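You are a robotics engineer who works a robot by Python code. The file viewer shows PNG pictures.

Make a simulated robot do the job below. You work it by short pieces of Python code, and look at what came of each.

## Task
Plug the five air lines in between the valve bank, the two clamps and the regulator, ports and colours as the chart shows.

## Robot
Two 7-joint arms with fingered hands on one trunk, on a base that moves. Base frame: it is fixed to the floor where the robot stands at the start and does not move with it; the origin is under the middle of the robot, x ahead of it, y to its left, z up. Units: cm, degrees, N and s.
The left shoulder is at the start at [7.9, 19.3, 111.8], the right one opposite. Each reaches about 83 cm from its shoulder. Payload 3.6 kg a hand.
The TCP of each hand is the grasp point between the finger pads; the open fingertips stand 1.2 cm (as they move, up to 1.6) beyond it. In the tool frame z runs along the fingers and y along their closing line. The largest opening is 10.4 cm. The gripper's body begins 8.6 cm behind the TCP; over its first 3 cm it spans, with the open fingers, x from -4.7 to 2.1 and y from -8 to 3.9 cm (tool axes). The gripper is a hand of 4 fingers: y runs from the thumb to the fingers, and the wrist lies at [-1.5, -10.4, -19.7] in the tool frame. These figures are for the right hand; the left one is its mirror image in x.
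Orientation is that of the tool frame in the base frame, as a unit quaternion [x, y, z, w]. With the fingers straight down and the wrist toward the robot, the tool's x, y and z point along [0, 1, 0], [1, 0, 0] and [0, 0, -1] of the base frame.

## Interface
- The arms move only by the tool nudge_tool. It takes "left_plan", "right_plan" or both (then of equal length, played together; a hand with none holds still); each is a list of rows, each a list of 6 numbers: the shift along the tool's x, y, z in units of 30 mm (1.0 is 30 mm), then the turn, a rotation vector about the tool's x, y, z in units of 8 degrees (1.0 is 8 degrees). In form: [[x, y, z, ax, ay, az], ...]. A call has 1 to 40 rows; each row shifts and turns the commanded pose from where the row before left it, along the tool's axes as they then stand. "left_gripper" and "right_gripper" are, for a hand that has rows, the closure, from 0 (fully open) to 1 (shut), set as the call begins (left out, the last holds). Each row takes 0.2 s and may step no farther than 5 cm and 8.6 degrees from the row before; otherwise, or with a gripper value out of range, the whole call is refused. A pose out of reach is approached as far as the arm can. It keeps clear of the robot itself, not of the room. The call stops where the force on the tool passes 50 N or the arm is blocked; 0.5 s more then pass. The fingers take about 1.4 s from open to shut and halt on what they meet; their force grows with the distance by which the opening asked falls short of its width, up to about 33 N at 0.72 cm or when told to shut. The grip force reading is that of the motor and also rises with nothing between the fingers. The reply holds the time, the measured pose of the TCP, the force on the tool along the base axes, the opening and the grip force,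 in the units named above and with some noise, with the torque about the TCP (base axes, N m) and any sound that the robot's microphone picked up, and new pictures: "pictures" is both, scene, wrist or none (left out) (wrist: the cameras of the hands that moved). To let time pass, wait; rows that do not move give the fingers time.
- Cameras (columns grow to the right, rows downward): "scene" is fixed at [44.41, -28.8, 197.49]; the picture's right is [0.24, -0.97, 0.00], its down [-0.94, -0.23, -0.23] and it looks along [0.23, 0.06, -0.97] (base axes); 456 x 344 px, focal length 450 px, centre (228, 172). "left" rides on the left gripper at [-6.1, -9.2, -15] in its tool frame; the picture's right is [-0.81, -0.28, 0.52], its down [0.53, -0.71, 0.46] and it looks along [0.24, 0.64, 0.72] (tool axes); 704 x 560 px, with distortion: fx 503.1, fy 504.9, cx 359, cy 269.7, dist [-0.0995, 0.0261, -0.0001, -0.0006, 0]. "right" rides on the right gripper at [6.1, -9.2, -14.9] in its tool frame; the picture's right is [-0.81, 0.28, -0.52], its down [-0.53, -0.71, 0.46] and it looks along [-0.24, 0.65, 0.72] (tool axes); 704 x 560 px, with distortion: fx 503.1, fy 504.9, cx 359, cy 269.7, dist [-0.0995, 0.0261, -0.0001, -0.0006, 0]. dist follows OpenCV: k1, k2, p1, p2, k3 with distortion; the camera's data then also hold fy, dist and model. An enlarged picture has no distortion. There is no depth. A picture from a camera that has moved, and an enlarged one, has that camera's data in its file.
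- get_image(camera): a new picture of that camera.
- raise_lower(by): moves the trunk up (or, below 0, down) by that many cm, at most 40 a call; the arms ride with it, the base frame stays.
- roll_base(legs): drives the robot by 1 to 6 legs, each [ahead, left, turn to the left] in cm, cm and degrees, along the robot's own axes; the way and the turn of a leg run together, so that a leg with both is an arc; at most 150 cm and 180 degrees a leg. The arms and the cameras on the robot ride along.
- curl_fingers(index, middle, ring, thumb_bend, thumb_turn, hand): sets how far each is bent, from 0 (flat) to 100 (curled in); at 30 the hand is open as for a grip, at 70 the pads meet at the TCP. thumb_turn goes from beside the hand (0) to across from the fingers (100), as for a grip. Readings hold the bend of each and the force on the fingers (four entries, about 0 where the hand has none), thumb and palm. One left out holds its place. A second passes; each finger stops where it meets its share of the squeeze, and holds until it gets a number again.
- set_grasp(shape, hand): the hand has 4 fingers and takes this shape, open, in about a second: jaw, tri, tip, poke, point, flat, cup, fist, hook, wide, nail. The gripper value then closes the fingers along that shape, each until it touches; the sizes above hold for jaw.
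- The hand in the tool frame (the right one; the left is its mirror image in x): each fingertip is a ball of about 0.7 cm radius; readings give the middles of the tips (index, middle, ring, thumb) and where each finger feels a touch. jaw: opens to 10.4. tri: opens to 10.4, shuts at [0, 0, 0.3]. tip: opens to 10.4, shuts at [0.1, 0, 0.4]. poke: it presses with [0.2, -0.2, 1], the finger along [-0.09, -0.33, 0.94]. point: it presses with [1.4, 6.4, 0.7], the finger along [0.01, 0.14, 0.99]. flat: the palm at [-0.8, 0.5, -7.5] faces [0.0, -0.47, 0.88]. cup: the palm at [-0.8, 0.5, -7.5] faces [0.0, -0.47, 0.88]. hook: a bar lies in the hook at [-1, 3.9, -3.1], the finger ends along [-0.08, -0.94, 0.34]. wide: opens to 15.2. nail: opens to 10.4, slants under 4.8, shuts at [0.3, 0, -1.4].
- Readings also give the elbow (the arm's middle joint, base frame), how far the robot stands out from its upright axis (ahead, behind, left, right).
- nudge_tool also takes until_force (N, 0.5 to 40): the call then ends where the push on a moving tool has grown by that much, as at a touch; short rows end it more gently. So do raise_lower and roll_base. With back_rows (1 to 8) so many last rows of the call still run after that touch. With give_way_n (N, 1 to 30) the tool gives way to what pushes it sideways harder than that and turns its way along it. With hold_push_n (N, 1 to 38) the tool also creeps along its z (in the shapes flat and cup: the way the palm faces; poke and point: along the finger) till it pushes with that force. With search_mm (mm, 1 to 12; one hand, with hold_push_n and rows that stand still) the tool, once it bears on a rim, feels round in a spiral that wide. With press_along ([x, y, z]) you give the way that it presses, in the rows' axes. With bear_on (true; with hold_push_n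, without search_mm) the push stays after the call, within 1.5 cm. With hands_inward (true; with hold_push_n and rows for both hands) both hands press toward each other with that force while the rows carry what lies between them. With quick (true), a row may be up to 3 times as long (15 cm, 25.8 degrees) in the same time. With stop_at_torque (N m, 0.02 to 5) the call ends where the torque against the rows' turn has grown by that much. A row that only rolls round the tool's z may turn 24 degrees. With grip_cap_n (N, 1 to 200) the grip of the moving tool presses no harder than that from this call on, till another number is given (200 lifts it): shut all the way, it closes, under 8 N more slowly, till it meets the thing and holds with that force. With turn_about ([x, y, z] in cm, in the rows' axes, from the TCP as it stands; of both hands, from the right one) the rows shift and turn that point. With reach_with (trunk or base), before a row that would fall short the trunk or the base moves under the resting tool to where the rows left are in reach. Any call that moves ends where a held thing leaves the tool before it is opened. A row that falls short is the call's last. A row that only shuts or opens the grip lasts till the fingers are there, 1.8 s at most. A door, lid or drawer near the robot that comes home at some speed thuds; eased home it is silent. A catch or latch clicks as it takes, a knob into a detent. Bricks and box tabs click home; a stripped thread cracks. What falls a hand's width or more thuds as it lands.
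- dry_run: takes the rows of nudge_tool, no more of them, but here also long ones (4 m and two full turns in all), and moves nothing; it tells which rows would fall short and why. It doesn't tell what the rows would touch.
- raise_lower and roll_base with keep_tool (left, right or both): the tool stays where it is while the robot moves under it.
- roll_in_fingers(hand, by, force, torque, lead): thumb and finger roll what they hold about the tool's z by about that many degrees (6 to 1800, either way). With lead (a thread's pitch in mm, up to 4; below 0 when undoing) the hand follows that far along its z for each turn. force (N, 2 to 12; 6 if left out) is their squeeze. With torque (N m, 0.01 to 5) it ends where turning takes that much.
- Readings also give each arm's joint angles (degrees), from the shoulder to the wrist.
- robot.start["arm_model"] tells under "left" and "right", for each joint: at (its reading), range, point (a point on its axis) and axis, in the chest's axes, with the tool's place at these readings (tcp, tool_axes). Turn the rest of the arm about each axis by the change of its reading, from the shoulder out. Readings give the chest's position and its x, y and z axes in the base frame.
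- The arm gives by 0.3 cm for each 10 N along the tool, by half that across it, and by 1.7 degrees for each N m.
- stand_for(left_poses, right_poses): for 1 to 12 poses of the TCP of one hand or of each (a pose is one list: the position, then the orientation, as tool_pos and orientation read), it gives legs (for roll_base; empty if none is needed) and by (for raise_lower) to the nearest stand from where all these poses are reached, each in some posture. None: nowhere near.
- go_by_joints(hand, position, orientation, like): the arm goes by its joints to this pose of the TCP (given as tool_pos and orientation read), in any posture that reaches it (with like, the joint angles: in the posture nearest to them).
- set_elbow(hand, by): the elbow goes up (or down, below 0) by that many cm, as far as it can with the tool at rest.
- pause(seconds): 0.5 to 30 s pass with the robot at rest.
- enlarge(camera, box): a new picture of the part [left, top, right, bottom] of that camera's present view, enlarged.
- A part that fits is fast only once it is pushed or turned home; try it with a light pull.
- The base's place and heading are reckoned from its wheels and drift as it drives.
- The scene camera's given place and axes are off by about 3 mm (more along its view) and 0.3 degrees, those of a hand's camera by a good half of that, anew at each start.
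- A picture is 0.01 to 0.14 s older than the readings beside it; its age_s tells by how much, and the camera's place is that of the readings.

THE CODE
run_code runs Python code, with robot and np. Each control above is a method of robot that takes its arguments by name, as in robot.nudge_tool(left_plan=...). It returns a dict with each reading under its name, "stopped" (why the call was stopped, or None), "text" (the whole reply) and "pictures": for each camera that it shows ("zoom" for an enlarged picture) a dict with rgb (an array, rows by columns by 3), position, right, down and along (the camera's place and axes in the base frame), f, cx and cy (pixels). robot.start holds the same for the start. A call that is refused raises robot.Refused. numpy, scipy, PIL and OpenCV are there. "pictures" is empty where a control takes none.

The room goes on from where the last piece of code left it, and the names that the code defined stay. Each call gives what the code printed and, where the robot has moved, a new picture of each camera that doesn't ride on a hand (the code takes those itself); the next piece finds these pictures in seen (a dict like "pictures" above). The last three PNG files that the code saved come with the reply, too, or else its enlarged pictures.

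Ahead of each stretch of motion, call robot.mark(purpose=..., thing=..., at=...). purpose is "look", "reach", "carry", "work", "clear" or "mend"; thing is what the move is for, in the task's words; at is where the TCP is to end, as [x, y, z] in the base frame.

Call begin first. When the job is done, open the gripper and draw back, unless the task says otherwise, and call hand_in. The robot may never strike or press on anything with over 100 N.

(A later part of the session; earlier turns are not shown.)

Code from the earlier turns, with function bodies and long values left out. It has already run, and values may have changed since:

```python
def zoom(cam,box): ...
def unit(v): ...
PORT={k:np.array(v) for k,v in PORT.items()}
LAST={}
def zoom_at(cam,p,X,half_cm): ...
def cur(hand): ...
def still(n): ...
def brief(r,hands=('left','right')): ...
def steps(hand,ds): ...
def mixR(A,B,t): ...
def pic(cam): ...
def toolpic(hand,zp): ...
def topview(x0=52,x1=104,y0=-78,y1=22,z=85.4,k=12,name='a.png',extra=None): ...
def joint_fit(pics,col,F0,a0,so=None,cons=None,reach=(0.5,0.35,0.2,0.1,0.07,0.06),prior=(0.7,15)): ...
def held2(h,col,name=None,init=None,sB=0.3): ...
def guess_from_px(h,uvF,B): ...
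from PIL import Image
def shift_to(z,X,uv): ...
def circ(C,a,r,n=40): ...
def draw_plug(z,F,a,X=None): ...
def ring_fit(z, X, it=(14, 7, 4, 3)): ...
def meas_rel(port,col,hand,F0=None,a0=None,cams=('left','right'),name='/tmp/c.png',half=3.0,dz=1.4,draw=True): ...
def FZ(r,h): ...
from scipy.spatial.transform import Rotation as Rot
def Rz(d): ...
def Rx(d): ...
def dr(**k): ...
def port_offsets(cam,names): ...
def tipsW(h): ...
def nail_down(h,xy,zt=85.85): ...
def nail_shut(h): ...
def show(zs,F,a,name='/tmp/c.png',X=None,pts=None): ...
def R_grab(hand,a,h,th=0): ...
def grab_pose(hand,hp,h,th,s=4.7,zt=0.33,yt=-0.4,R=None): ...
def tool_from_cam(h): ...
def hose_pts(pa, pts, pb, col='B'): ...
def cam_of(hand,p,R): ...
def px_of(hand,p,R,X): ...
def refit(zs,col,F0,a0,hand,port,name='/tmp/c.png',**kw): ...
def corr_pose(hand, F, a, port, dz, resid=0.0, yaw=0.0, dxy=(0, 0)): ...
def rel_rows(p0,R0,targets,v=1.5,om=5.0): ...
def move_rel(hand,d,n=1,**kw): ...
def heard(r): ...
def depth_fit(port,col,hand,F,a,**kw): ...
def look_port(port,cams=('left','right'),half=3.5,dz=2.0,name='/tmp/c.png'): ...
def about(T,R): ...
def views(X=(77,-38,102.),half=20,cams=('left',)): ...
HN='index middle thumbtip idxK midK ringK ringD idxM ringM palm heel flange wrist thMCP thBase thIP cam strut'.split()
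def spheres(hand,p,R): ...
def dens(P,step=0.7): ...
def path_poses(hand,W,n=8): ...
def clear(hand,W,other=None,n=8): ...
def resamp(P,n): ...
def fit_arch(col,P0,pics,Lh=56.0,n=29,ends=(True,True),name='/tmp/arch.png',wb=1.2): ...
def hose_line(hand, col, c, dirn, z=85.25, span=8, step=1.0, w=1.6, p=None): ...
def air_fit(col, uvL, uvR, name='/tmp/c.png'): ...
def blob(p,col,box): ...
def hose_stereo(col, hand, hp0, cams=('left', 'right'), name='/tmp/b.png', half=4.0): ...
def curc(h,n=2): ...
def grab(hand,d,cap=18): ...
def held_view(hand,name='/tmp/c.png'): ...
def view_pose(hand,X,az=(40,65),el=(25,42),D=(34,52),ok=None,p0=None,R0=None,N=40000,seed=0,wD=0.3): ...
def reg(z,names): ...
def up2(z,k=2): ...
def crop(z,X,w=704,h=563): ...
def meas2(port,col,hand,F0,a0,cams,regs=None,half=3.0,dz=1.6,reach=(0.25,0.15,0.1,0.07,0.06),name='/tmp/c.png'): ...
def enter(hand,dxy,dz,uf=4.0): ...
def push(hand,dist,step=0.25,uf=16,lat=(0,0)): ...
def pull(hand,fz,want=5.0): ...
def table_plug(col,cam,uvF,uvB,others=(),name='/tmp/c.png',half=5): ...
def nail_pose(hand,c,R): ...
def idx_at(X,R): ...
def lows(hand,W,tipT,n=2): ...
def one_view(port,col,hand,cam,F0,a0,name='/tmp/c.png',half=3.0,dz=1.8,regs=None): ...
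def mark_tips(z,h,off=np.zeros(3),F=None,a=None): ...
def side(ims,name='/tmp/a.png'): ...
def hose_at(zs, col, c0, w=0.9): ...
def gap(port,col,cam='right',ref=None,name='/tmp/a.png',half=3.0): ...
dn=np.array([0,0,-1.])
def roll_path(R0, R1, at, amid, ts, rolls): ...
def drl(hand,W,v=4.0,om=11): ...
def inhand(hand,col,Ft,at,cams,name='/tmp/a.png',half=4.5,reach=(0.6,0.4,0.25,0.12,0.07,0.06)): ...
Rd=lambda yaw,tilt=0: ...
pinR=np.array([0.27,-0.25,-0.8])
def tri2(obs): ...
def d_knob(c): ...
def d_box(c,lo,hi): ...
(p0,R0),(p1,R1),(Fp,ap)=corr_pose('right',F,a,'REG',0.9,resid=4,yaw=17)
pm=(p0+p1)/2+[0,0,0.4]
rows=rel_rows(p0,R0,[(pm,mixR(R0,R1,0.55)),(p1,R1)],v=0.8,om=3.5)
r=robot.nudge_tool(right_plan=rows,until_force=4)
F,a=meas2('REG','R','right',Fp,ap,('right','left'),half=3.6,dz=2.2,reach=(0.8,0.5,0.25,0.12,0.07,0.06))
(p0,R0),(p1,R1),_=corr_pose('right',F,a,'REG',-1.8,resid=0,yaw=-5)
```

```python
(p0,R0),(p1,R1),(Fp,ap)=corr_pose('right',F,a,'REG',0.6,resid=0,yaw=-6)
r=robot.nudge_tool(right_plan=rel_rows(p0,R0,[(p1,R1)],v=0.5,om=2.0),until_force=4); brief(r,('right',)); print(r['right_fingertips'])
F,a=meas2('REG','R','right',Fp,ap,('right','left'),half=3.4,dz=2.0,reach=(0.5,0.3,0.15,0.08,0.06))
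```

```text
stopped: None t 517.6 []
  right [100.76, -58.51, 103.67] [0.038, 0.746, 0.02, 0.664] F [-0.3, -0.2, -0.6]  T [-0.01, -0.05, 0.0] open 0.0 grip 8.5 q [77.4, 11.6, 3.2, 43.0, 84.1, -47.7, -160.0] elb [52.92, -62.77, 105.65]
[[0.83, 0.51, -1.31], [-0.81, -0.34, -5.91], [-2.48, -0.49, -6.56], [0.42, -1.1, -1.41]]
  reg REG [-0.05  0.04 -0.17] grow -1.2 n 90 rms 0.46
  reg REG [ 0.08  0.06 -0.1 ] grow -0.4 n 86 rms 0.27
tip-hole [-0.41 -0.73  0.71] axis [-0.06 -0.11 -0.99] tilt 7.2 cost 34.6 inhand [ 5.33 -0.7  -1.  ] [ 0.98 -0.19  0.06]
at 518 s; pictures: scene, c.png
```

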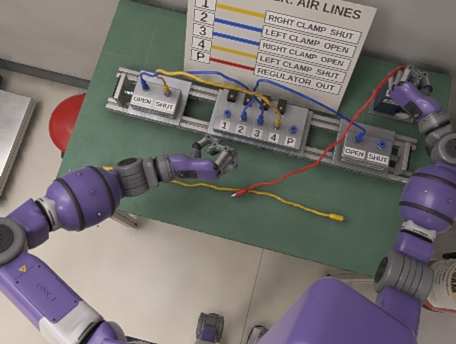

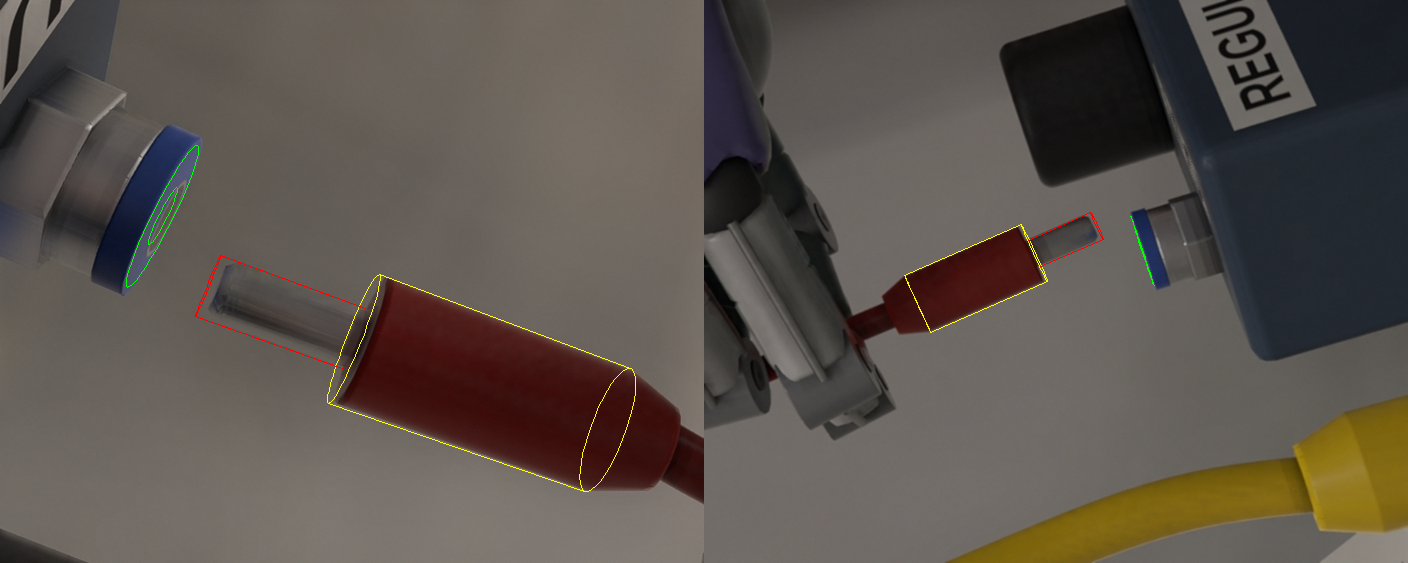

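```python
(p0,R0),(p1,R1),(Fp,ap)=corr_pose('right',F,a,'REG',0.35,resid=5,yaw=0)
r=robot.nudge_tool(right_plan=rel_rows(p0,R0,[(p1,R1)],v=0.3,om=2.0),until_force=3); brief(r,('right',)); print(r['right_fingertips'])
F,a=meas2('REG','R','right',Fp,ap,('right','left'),half=3.4,dz=2.0,reach=(0.5,0.3,0.15,0.08,0.06))
```

```text
stopped: None t 518.6 []
  right [101.09, -58.13, 103.21] [0.049, 0.738, 0.033, 0.672] F [0.5, 0.0, -0.9]  T [-0.01, -0.03, -0.01] open 0.0 grip 8.9 q [78.2, 10.3, 5.5, 39.4, 87.1, -47.8, -165.2] elb [53.13, -62.6, 105.8]
[[0.83, 0.51, -1.31], [-0.81, -0.34, -5.91], [-2.48, -0.49, -6.56], [0.42, -1.1, -1.41]]
  reg REG [-0.02  0.03  0.01] grow -0.5 n 78 rms 0.74
  reg REG [ 0.1   0.07 -0.1 ] grow -0.4 n 87 rms 0.25
tip-hole [-0.01 -0.08  0.31] axis [-0.04 -0.08 -1.  ] tilt 5.0 cost 29.5 inhand [ 5.13 -0.68 -0.99] [ 0.98 -0.19  0.05]
at 519 s; pictures: scene, c.png
```

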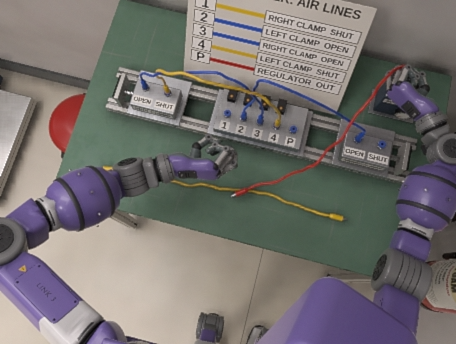

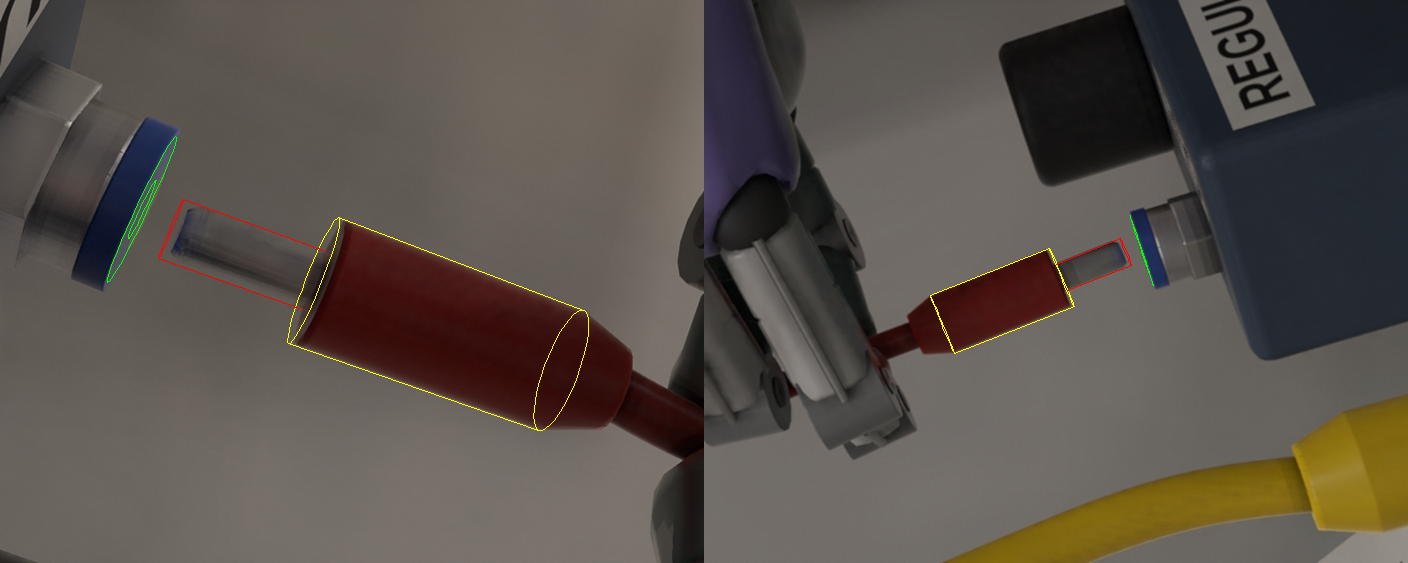

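```python
robot.mark(purpose='work',thing='red air line, plug into REGULATOR OUT',at=[100.9,-58.45,100.9])
r,mv=enter('right',(0.01,0.09),0.42)
zs=[zoom_at(c,pic(c),PORT['REG']+[0,0,2.0],3.4) for c in('right','left')]; zs[1]=reg(zs[1],['REG'])
out=joint_fit(zs,'R',F+mv,a,so=[0.1,1e-3],reach=(0.4,0.25,0.15,0.1,0.07,0.06)); F,a=out[0],unit(out[1]); print(F+1.4*a-PORT['REG'],a,out[4],out[5]); show(out[3],F,a,'/tmp/c.png',PORT['REG'])
```

```text
stopped: stopped in row 6 (right hand): the force on the tool changed by as much as was asked; the commanded pose now lies on the row's line, as far along as the tool got t 520.4 []
  right [101.15, -58.07, 102.17] [0.049, 0.738, 0.034, 0.672] F [-0.1, -0.5, 0.4]  T [-0.03, -0.01, 0.03] open 0.0 grip 14.7 q [78.0, 9.9, 6.1, 38.1, 87.7, -47.8, -167.3] elb [52.85, -62.51, 105.91]
[[0.35, 0.51, -1.27], [-0.81, -0.34, -5.91], [-2.48, -0.49, -6.56], [0.35, -1.09, -1.45]] [0.0, 0.0, 0.1, 0.0, 0.0, 0.1]
moved [-0.08  0.28 -0.83]
  reg REG [ 0.11  0.08 -0.12] grow -0.5 n 89 rms 0.26
[ 0.04  0.05 -0.45] [-0.   -0.13 -0.99] [[ 0.24  0.1 ]
 [ 0.   -0.  ]] 49.2
at 520 s; pictures: scene, c.png
```

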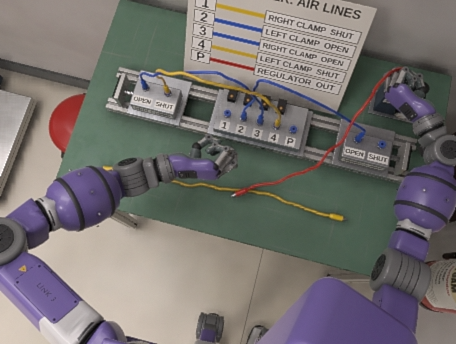

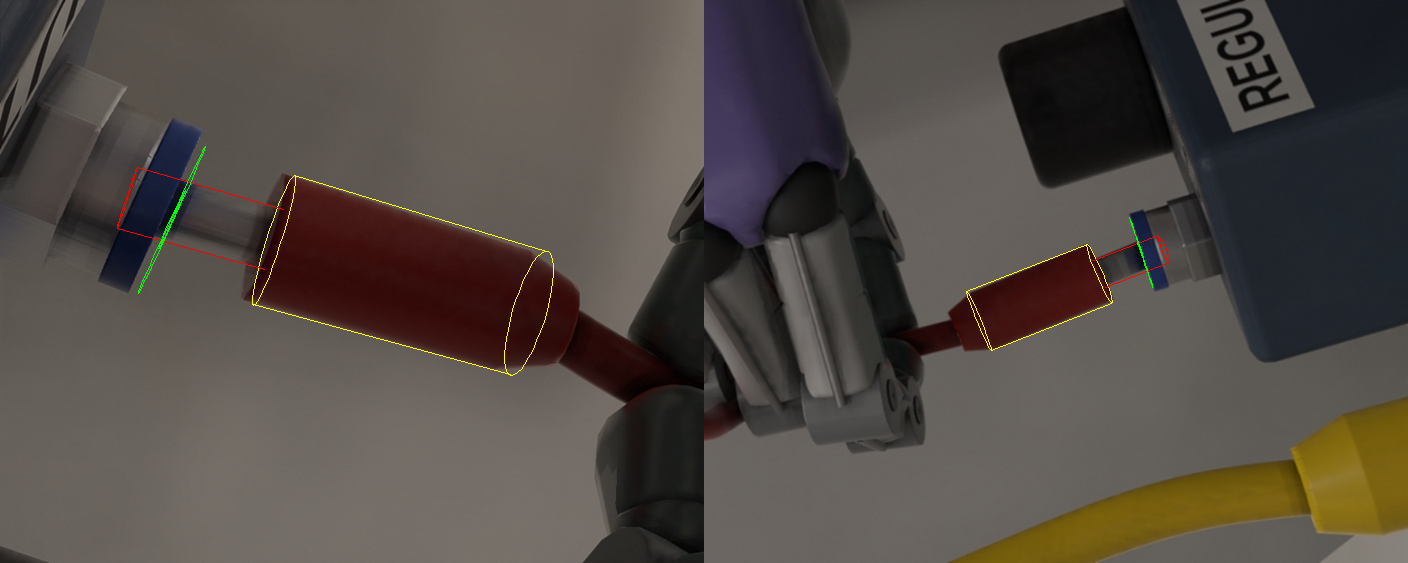

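```python
r=push('right',0.35,step=0.12,uf=8,lat=(0.0,-0.55)); print(heard(r))
zs=[zoom_at(c,pic(c),PORT['REG']+[0,0,2.0],3.4) for c in('right','left')]; zs[1]=reg(zs[1],['REG'])
out=joint_fit(zs,'R',PORT['REG']+[0,0,0.9],dn,so=[0.1,1e-3],reach=(0.4,0.25,0.15,0.1,0.07,0.06)); F,a=out[0],unit(out[1]); print(F+1.4*a-PORT['REG'],a,out[4],out[5]); show(out[3],F,a,'/tmp/c.png',PORT['REG'])
```

```text
stopped: None t 521.8 []
  right [101.11, -58.62, 102.25] [0.049, 0.738, 0.034, 0.672] F [-0.9, 0.3, 3.7] [0.03, -0.06, 4.08] T [0.0, 0.04, 0.01] open 0.0 grip 20.4 q [78.7, 10.4, 6.8, 36.2, 88.5, -48.6, -168.8] elb [53.11, -62.25, 106.42]
[[0.35, 0.51, -1.27], [-0.85, -0.2, -5.91], [-2.48, -0.49, -6.56], [0.21, -1.02, -1.49]] [0.0, 0.0, 0.0, 0.0, 0.0, 0.0]
[]
  reg REG [ 0.1   0.07 -0.1 ] grow -0.5 n 88 rms 0.24
[-0.01  0.03 -0.46] [-0.05 -0.03 -1.  ] [[ 0.16  0.05]
 [ 0.   -0.  ]] 48.3
at 522 s; pictures: scene, c.png
```

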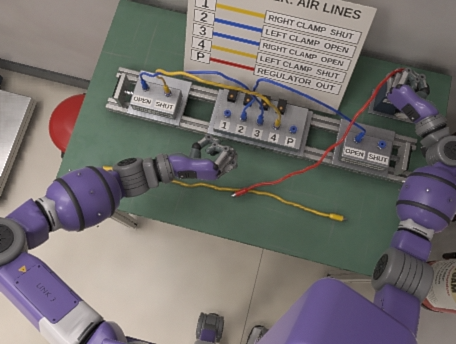

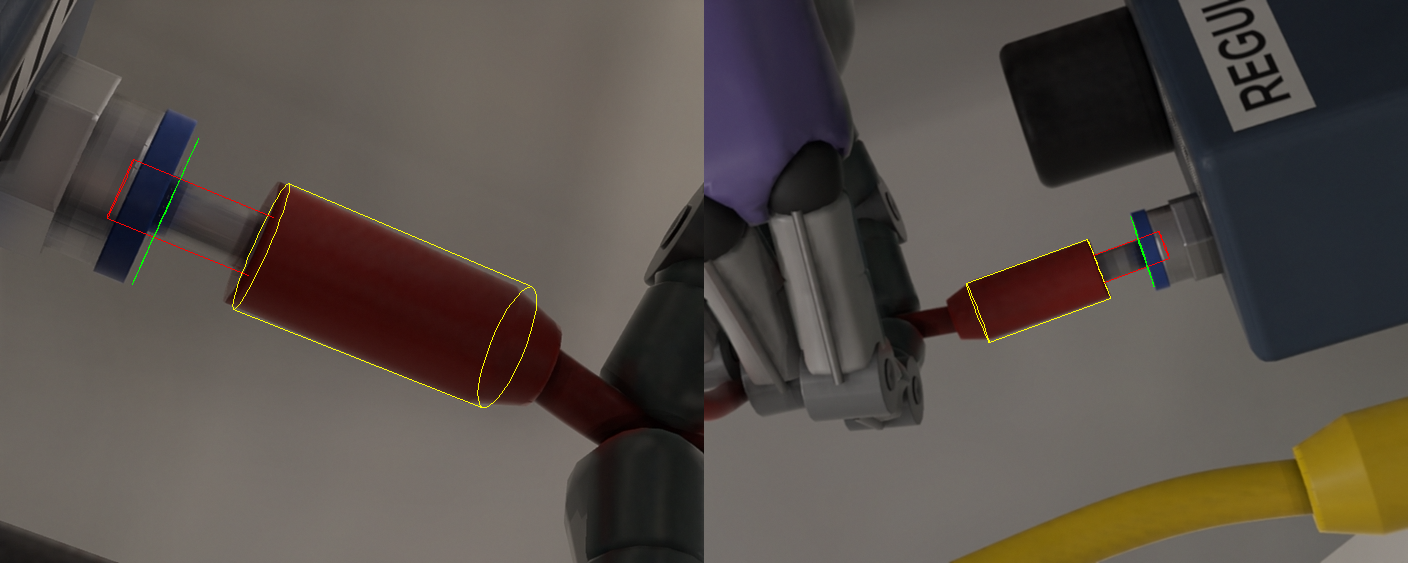

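```python
t=robot.dry_run(right_plan=steps('right',[[-0.015,0,-0.25]]*9))['text']; print(t[:200])
r=push('right',1.75,uf=14,lat=(-0.12,0)); print(heard(r))
zs=look_port('REG',('right','left'),half=3.6,dz=2.2)
```

```text
right hand would fall short: row 8 (row 8: joint 7 at its end (1 is at the shoulder); short by 0.3 cm and 0.0 degrees; another posture of the arm reaches the last pose; with reach_with the robot looks
stopped: None t 523.8 []
  right [100.82, -58.63, 101.28] [0.05, 0.736, 0.034, 0.675] F [0.1, -2.3, 13.8] [-0.16, -1.8, 14.3] T [0.01, 0.17, 0.06] open 0.0 grip 19.6 q [78.7, 10.1, 8.0, 34.0, 89.7, -48.9, -172.2] elb [53.18, -62.15, 106.24]
[[0.35, 0.51, -1.27], [-0.85, -0.2, -5.91], [-2.49, -0.5, -6.59], [0.21, -1.02, -1.49]] [0.0, 0.1, 0.0, 0.1, 0.0, 0.1]
[]
at 524 s; pictures: scene, c.png
```

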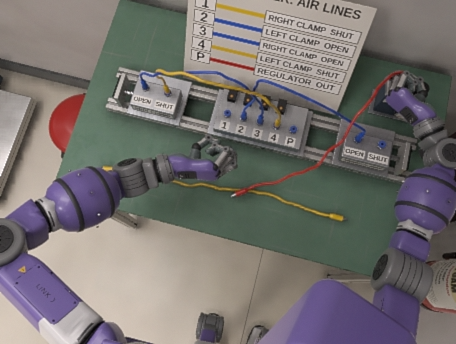

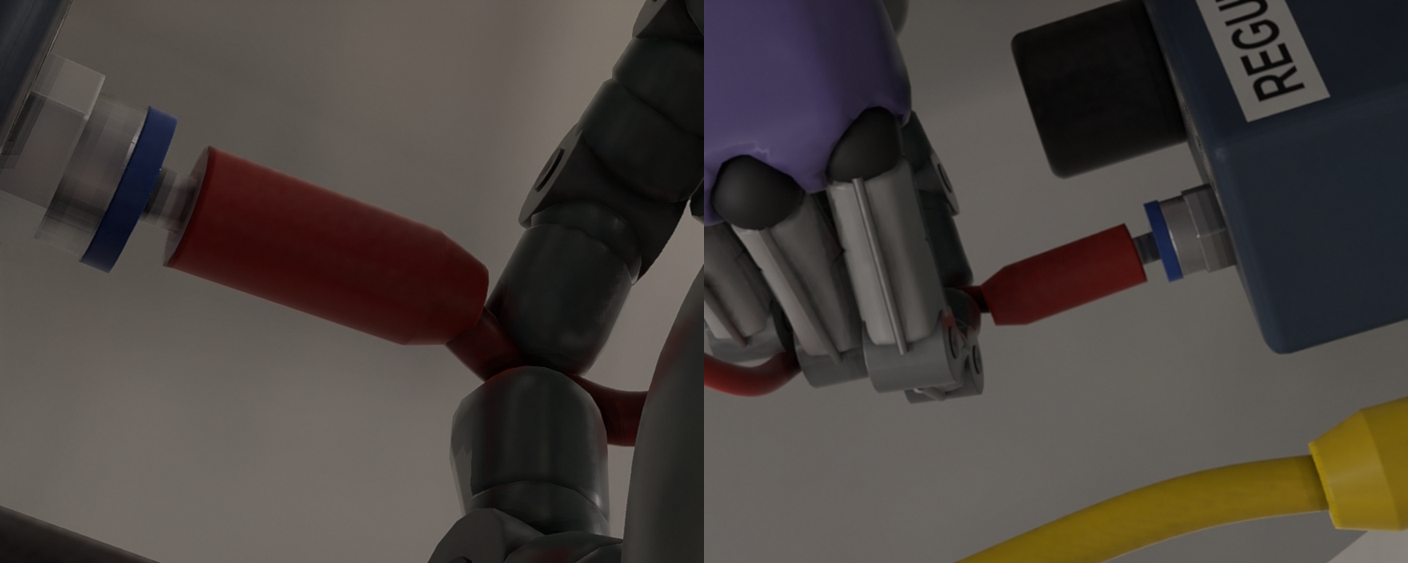

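```python
p0,R0=curc('right',2); pin=p0+R0@pinR
Q=Rz(-1.5)@Rot.from_rotvec(unit(R0[:,2]*[1,1,0])*np.radians(-2.5)).as_matrix(); print('x axis',R0[:,0],'->',Q@R0[:,0])
p1=pin+[0,-0.15,-0.32]+Q@(p0-pin); rows=rel_rows(p0,R0,[(p1,Q@R0)],v=0.15,om=1.2)+still(2)
t=robot.dry_run(right_plan=rows)['text']; print(t[:120])
if (Q@R0[:,0])[1]<R0[1,0] and 'every row' in t:
    r=robot.nudge_tool(right_plan=rows,until_force=8); brief(r,('right',)); print(heard(r),r['right_finger forces'])
    zs=look_port('REG',('right','left'),half=3.6,dz=2.2)
```

```text
x axis [-0.09  0.12 -0.99] -> [-0.09  0.08 -0.99]
every row is in reach
right fingertips at the last pose, as now bent (base frame): [[99.7, -58.1, 99.6], [95.1, -58.7, 1
stopped: None t 525.0 []
  right [101.0, -58.83, 100.92] [0.046, 0.735, 0.01, 0.676] F [-0.9, -0.8, 14.6] [-0.54, -1.62, 15.73] T [0.04, 0.21, 0.05] open 0.0 grip 20.4 q [77.6, 9.9, 6.9, 36.5, 87.8, -46.6, -171.2] elb [52.86, -62.13, 105.78]
[] [0.0, 0.0, 0.1, 0.0, 0.0, 0.0]
at 525 s; pictures: scene, c.png
```

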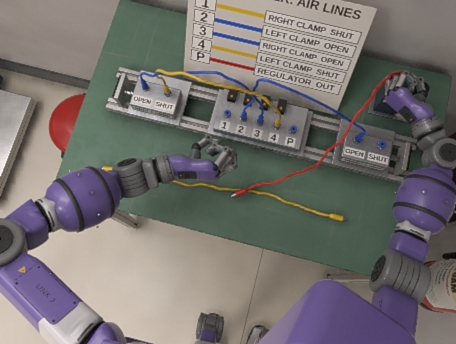

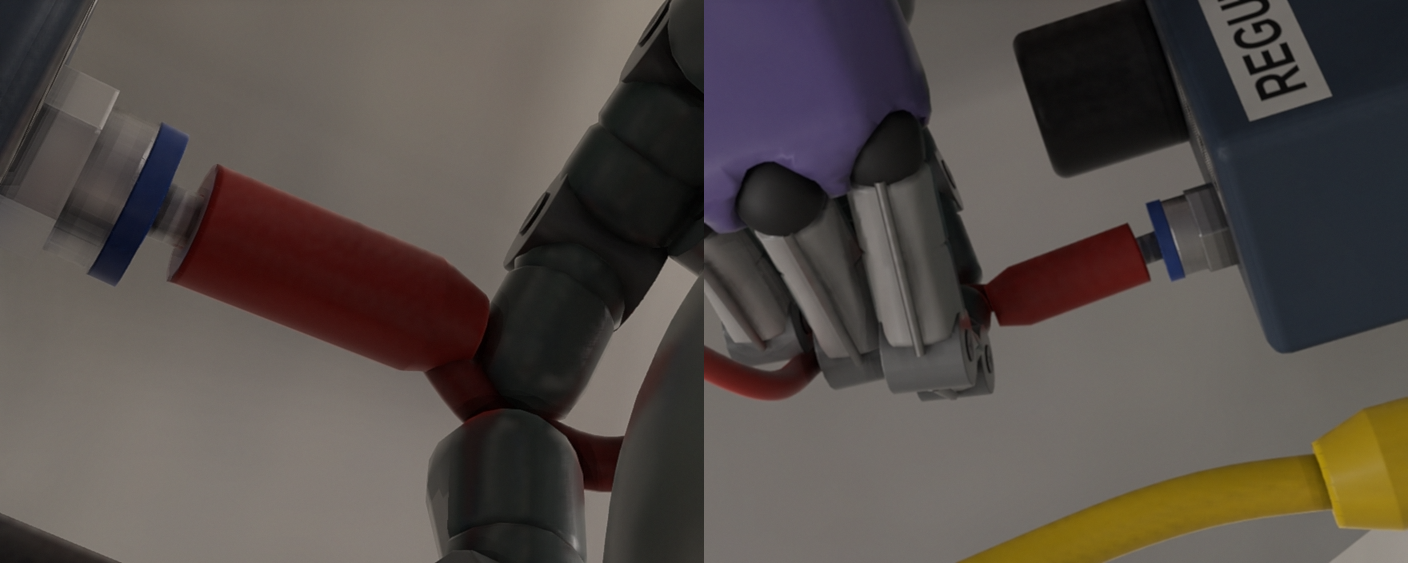

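```python
p0,R0=curc('right',2); pin=p0+R0@pinR
Q=Rz(-1.0)@Rot.from_rotvec(unit(R0[:,2]*[1,1,0])*np.radians(-1.0)).as_matrix()
p1=pin+[-0.03,-0.03,-0.45]+Q@(p0-pin); rows=rel_rows(p0,R0,[(p1,Q@R0)],v=0.16,om=1.2)+still(2)
t=robot.dry_run(right_plan=rows)['text']; print(t[:160])
r=robot.nudge_tool(right_plan=rows,until_force=8); brief(r,('right',)); print(heard(r),r['right_finger forces'])
zs=look_port('REG',('right','left'),half=3.6,dz=2.2)
```

```text
every row is in reach
right fingertips at the last pose, as now bent (base frame): [[99.5, -58.1, 99.2], [95.1, -58.6, 100.8], [94.5, -58.9, 102.5], [99.4, -59.
stopped: stopped in row 5 (right hand): the force on the tool changed by as much as was asked; the commanded pose now lies on the row's line, as far along as the tool got t 526.7 ['heard: snap']
  right [101.03, -58.82, 101.07] [0.048, 0.734, -0.002, 0.678] F [-2.3, 0.5, 8.6] [-0.66, -1.18, 18.3] T [-0.02, 0.15, 0.03] open 0.0 grip 20.3 q [76.9, 9.8, 6.3, 38.5, 86.4, -45.2, -169.6] elb [52.64, -62.13, 105.19]
['heard: snap'] [0.0, 0.1, 0.1, 0.0, 0.0, 0.0]
at 527 s; pictures: scene, c.png
```

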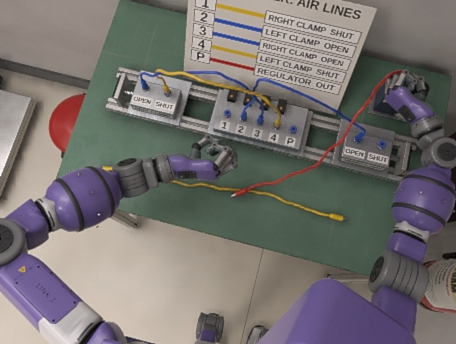

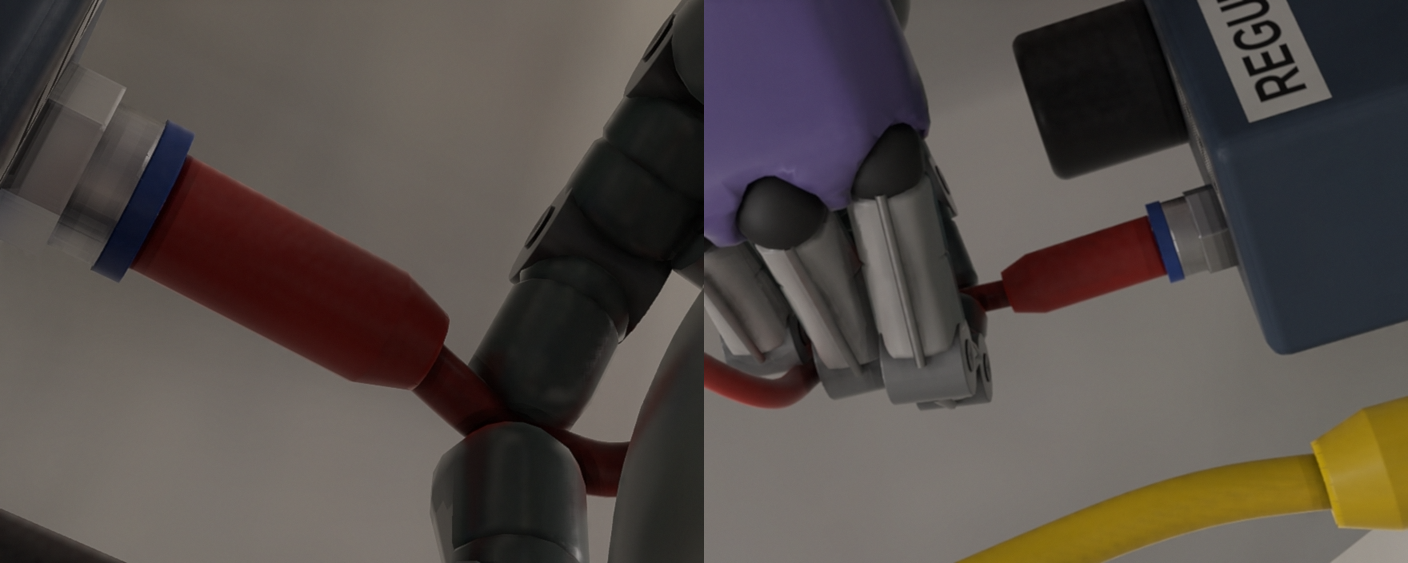

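```python
r=pull('right',8.6,want=4.5); print(heard(r))
zs=look_port('REG',('right','left'),half=3.6,dz=2.2)
```

```text
stopped: None t 527.8 []
  right [100.99, -58.82, 101.49] [0.048, 0.735, -0.002, 0.676] F [-2.3, 1.1, -3.9] [-2.25, 1.49, -2.65] T [-0.02, -0.03, 0.04] open 0.0 grip 19.8 q [76.4, 9.9, 5.6, 40.5, 85.3, -45.0, -167.2] elb [52.56, -62.31, 104.96]
[]
at 528 s; pictures: scene, c.png
```

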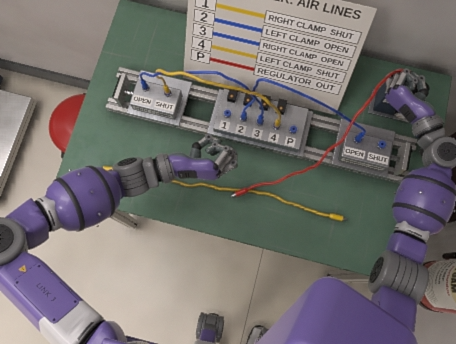

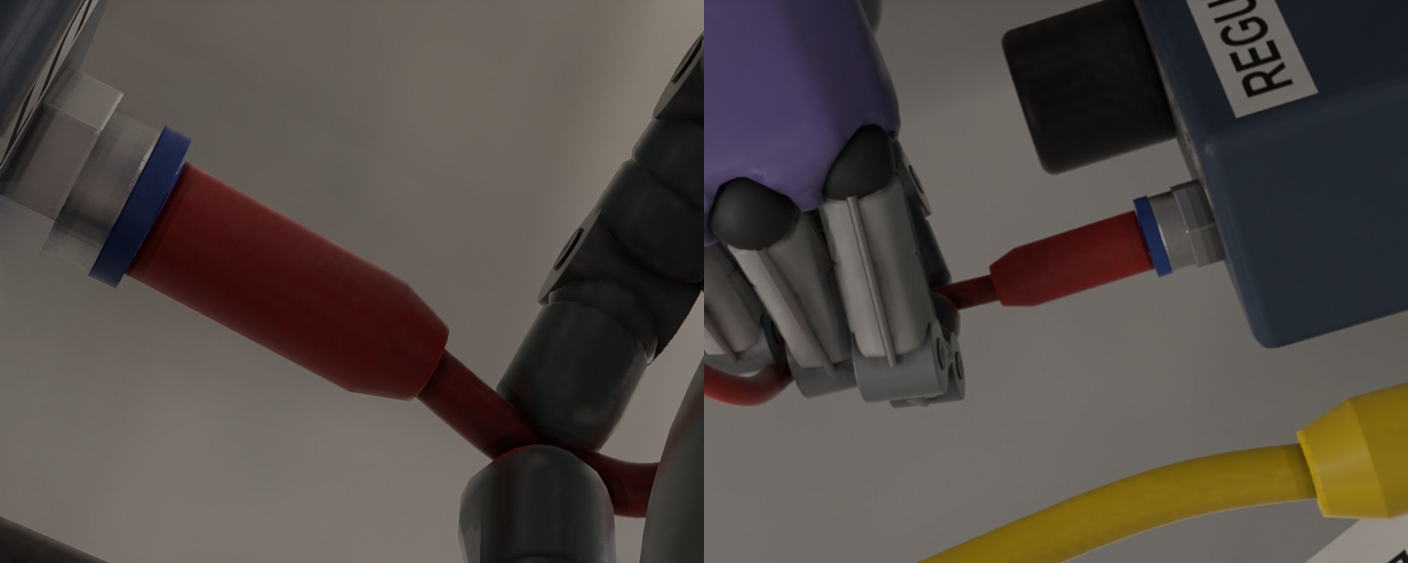

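```python
p0,R0=cur('right'); zt=R0[:,2]
robot.mark(purpose='clear',thing='red air line at REGULATOR OUT',at=[float(x) for x in p0-7*zt+[0,-1,1.5]])
r=robot.nudge_tool(right_plan=steps('right',[[-0.05,0.15,-0.1],[0,0,0]]),right_gripper=0.8); brief(r,('right',)); print(r['right_fingertips'])
ds=[-0.9*zt+[0,0,0.1]]+[-1.5*zt+[0,-0.3,0.4]]*4
r=robot.nudge_tool(right_plan=steps('right',ds),until_force=3); brief(r,('right',))
pl=pic('left'); pr=pic('right'); side([Image.fromarray(pl['rgb']),Image.fromarray(pr['rgb'])])
raw=topview(name='b.png')
```

```text
stopped: None t 529.3 []
  right [100.95, -58.7, 101.46] [0.047, 0.735, -0.002, 0.677] F [-0.8, 0.3, -0.4]  T [0.03, -0.02, 0.04] open 2.12 grip 0.1 q [76.1, 9.8, 5.6, 40.9, 85.2, -44.8, -167.2] elb [52.43, -61.97, 105.17]
[[0.29, 1.79, -1.29], [-0.82, -0.38, -4.66], [-2.54, -0.67, -5.55], [0.29, -1.82, -1.49]]
stopped: stopped in row 2 (right hand): the force on the tool changed by as much as was asked; the commanded pose now lies on the row's line, as far along as the tool got t 530.7 []
  right [99.98, -58.59, 101.76] [0.047, 0.735, -0.002, 0.677] F [-0.5, -1.4, -0.7]  T [-0.05, -0.01, -0.01] open 2.1 grip 0.0 q [72.4, 10.3, 4.6, 48.2, 83.3, -44.6, -161.9] elb [51.42, -62.27, 103.17]
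at 531 s; pictures: scene, a.png, b.png
```

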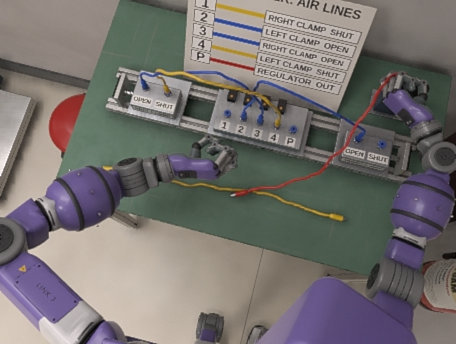

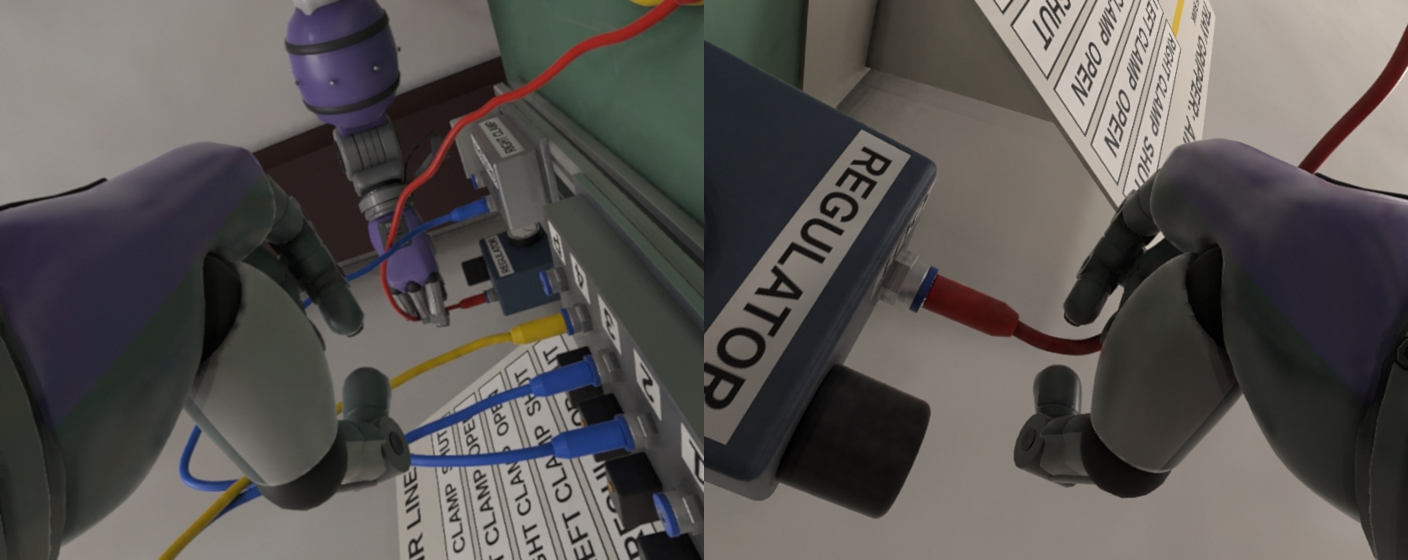

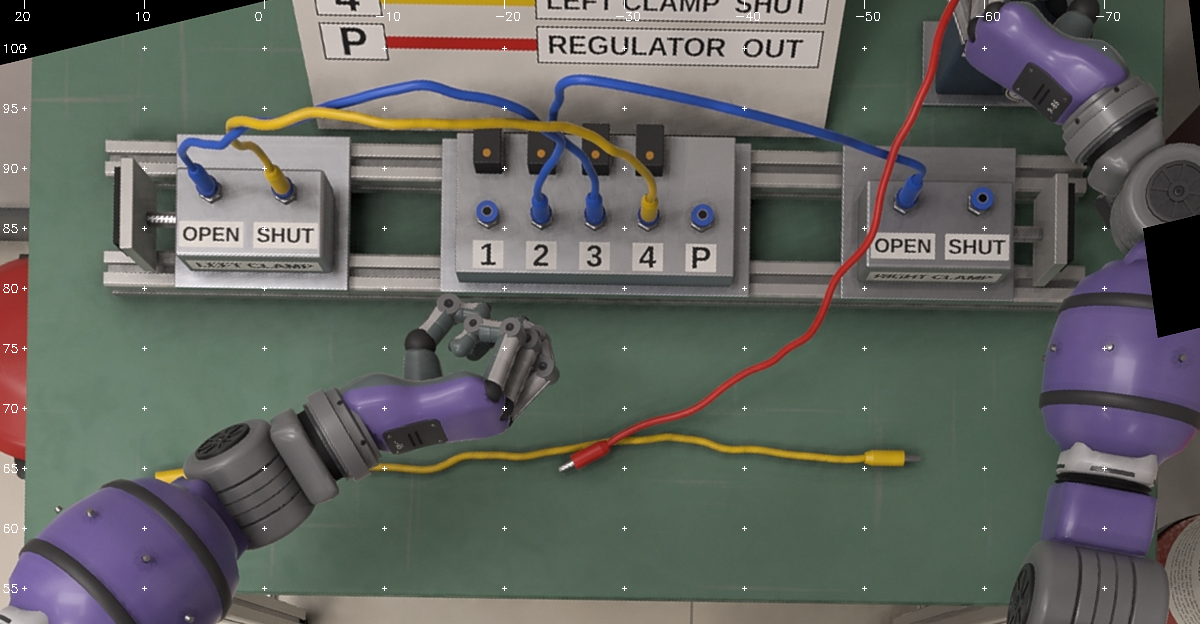

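```python
print(r['right_finger forces'],r.get('right_touch'))
za=zoom('left',[350,90,520,345]) if False else zoom('left',[300,90,560,297]); zb=zoom('left',[350,220,520,355])
side([Image.fromarray(np.rot90(za['rgb'],-1)),Image.fromarray(np.rot90(zb['rgb'],-1))])
Image.fromarray(zoom('scene',[340,60,456,147])['rgb']).resize((912,688),Image.BICUBIC).save('/tmp/b.png')
print(spheres('right',*cur('right'))[0][[12,16,17]])
```

```text
[0.1, 0.0, 0.1, 0.1, 0.0, 0.1] None
[[ 79.77 -67.73 104.28]
 [ 83.1  -66.69  96.44]
 [ 84.25 -64.83  99.08]]
at 531 s; pictures: a.png, b.png
```

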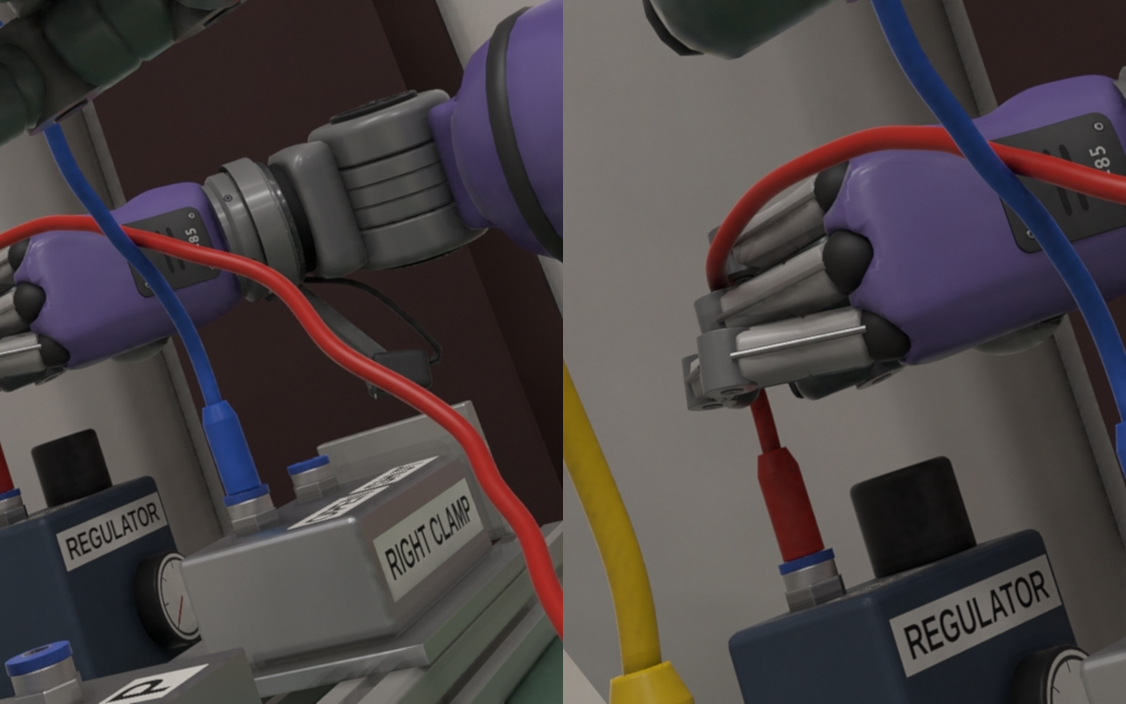

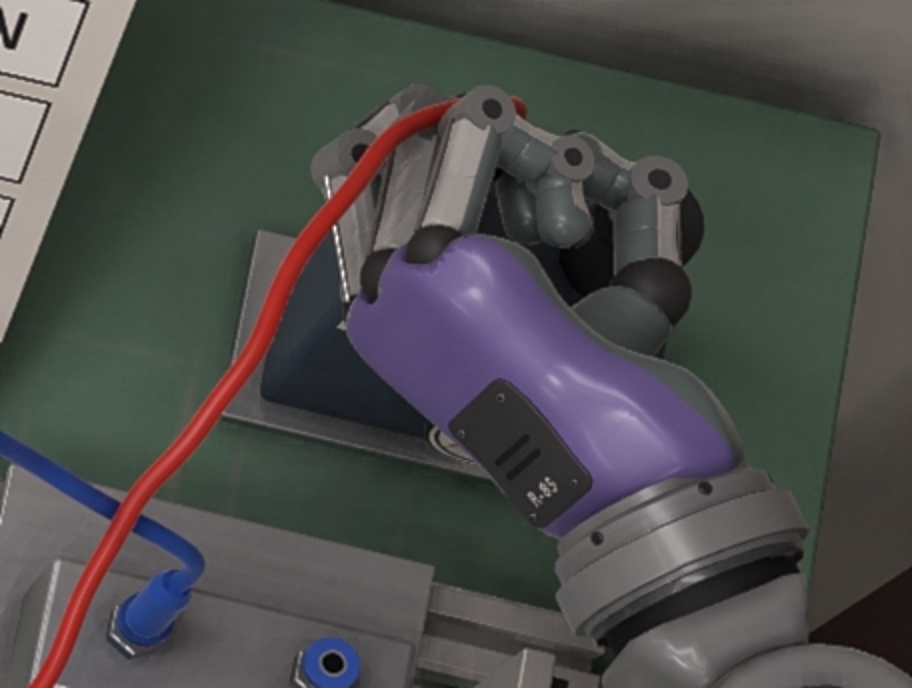

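```python
ds=[[-0.7,-0.15,0.1],[-1.2,-0.5,0.2],[-1.4,-0.8,0.3],[-1.5,-0.9,0.4],[-1.5,-0.8,0.5],[-1.5,-0.6,0.5]]
r=robot.nudge_tool(right_plan=steps('right',ds),until_force=4); brief(r,('right',))
pl=pic('left'); pr=pic('right'); side([Image.fromarray(pl['rgb']),Image.fromarray(pr['rgb'])])
raw=topview(name='b.png')
```

```text
stopped: stopped in row 3 (right hand): the force on the tool changed by as much as was asked; the commanded pose now lies on the row's line, as far along as the tool got t 532.4 []
  right [98.04, -59.36, 101.78] [0.047, 0.735, -0.003, 0.677] F [1.4, -1.6, -2.4]  T [-0.03, 0.01, -0.06] open 2.05 grip 0.1 q [67.2, 13.3, 1.2, 57.2, 83.9, -43.5, -155.6] elb [49.2, -63.67, 101.42]
at 532 s; pictures: scene, a.png, b.png
```

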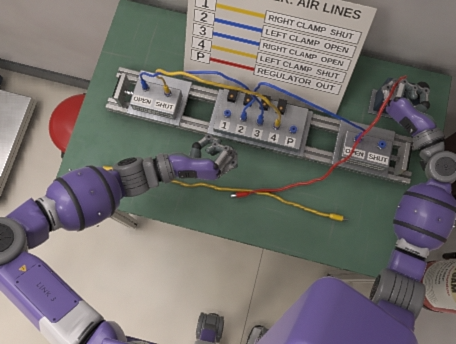

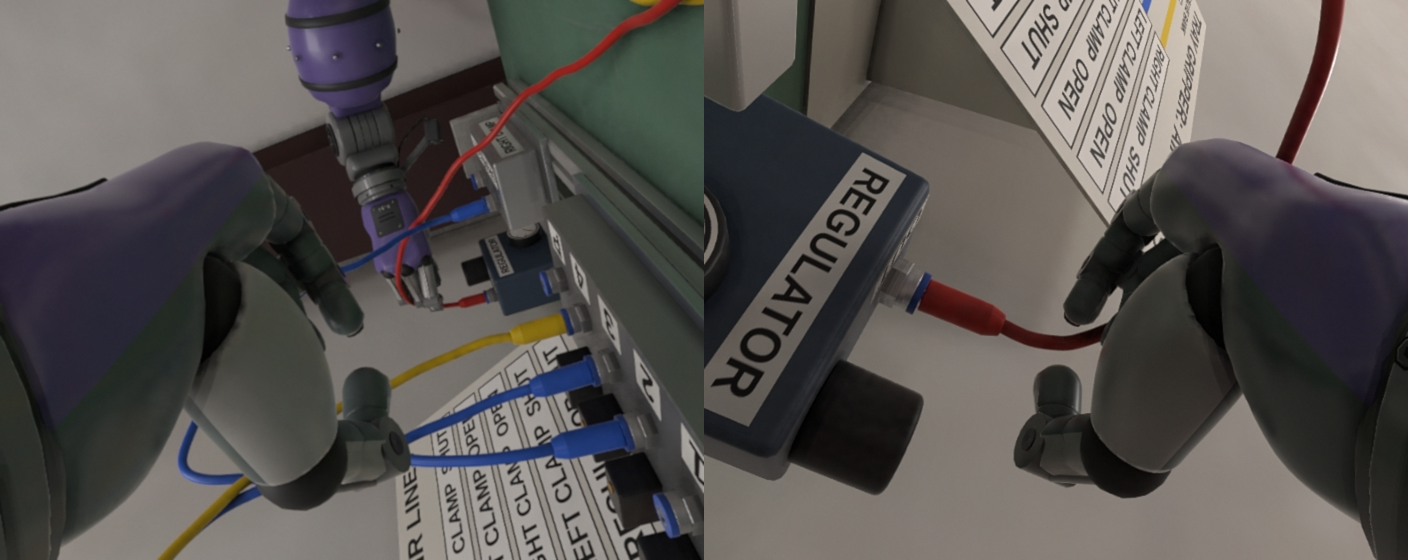

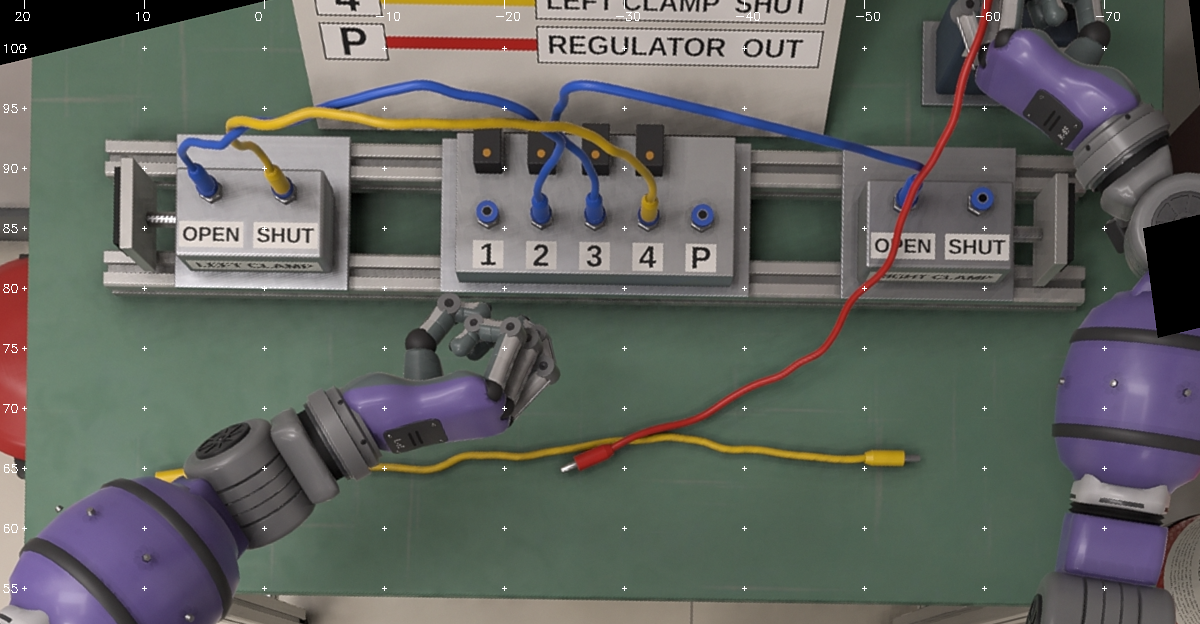

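```python
print(r['right_finger forces'],r.get('right_touch'),r['right_bend'],r['right_fingertips'])
zb=zoom('left',[365,230,495,333]); zc=zoom('right',[290,220,490,379])
side([Image.fromarray(np.rot90(zb['rgb'],-1)),Image.fromarray(zc['rgb'])])
Image.fromarray(zoom('scene',[360,62,436,120])['rgb']).resize((912,688),Image.BICUBIC).save('/tmp/b.png')
```

```text
[0.0, 0.1, 0.1, 0.0, 0.1, 0.0] None [72.0, 93.0, 95.0, 50.0, 100.0] [[0.29, 1.79, -1.29], [-0.92, -0.44, -4.83], [-2.54, -0.67, -5.55], [0.29, -1.82, -1.49]]
at 532 s; pictures: a.png, b.png
```

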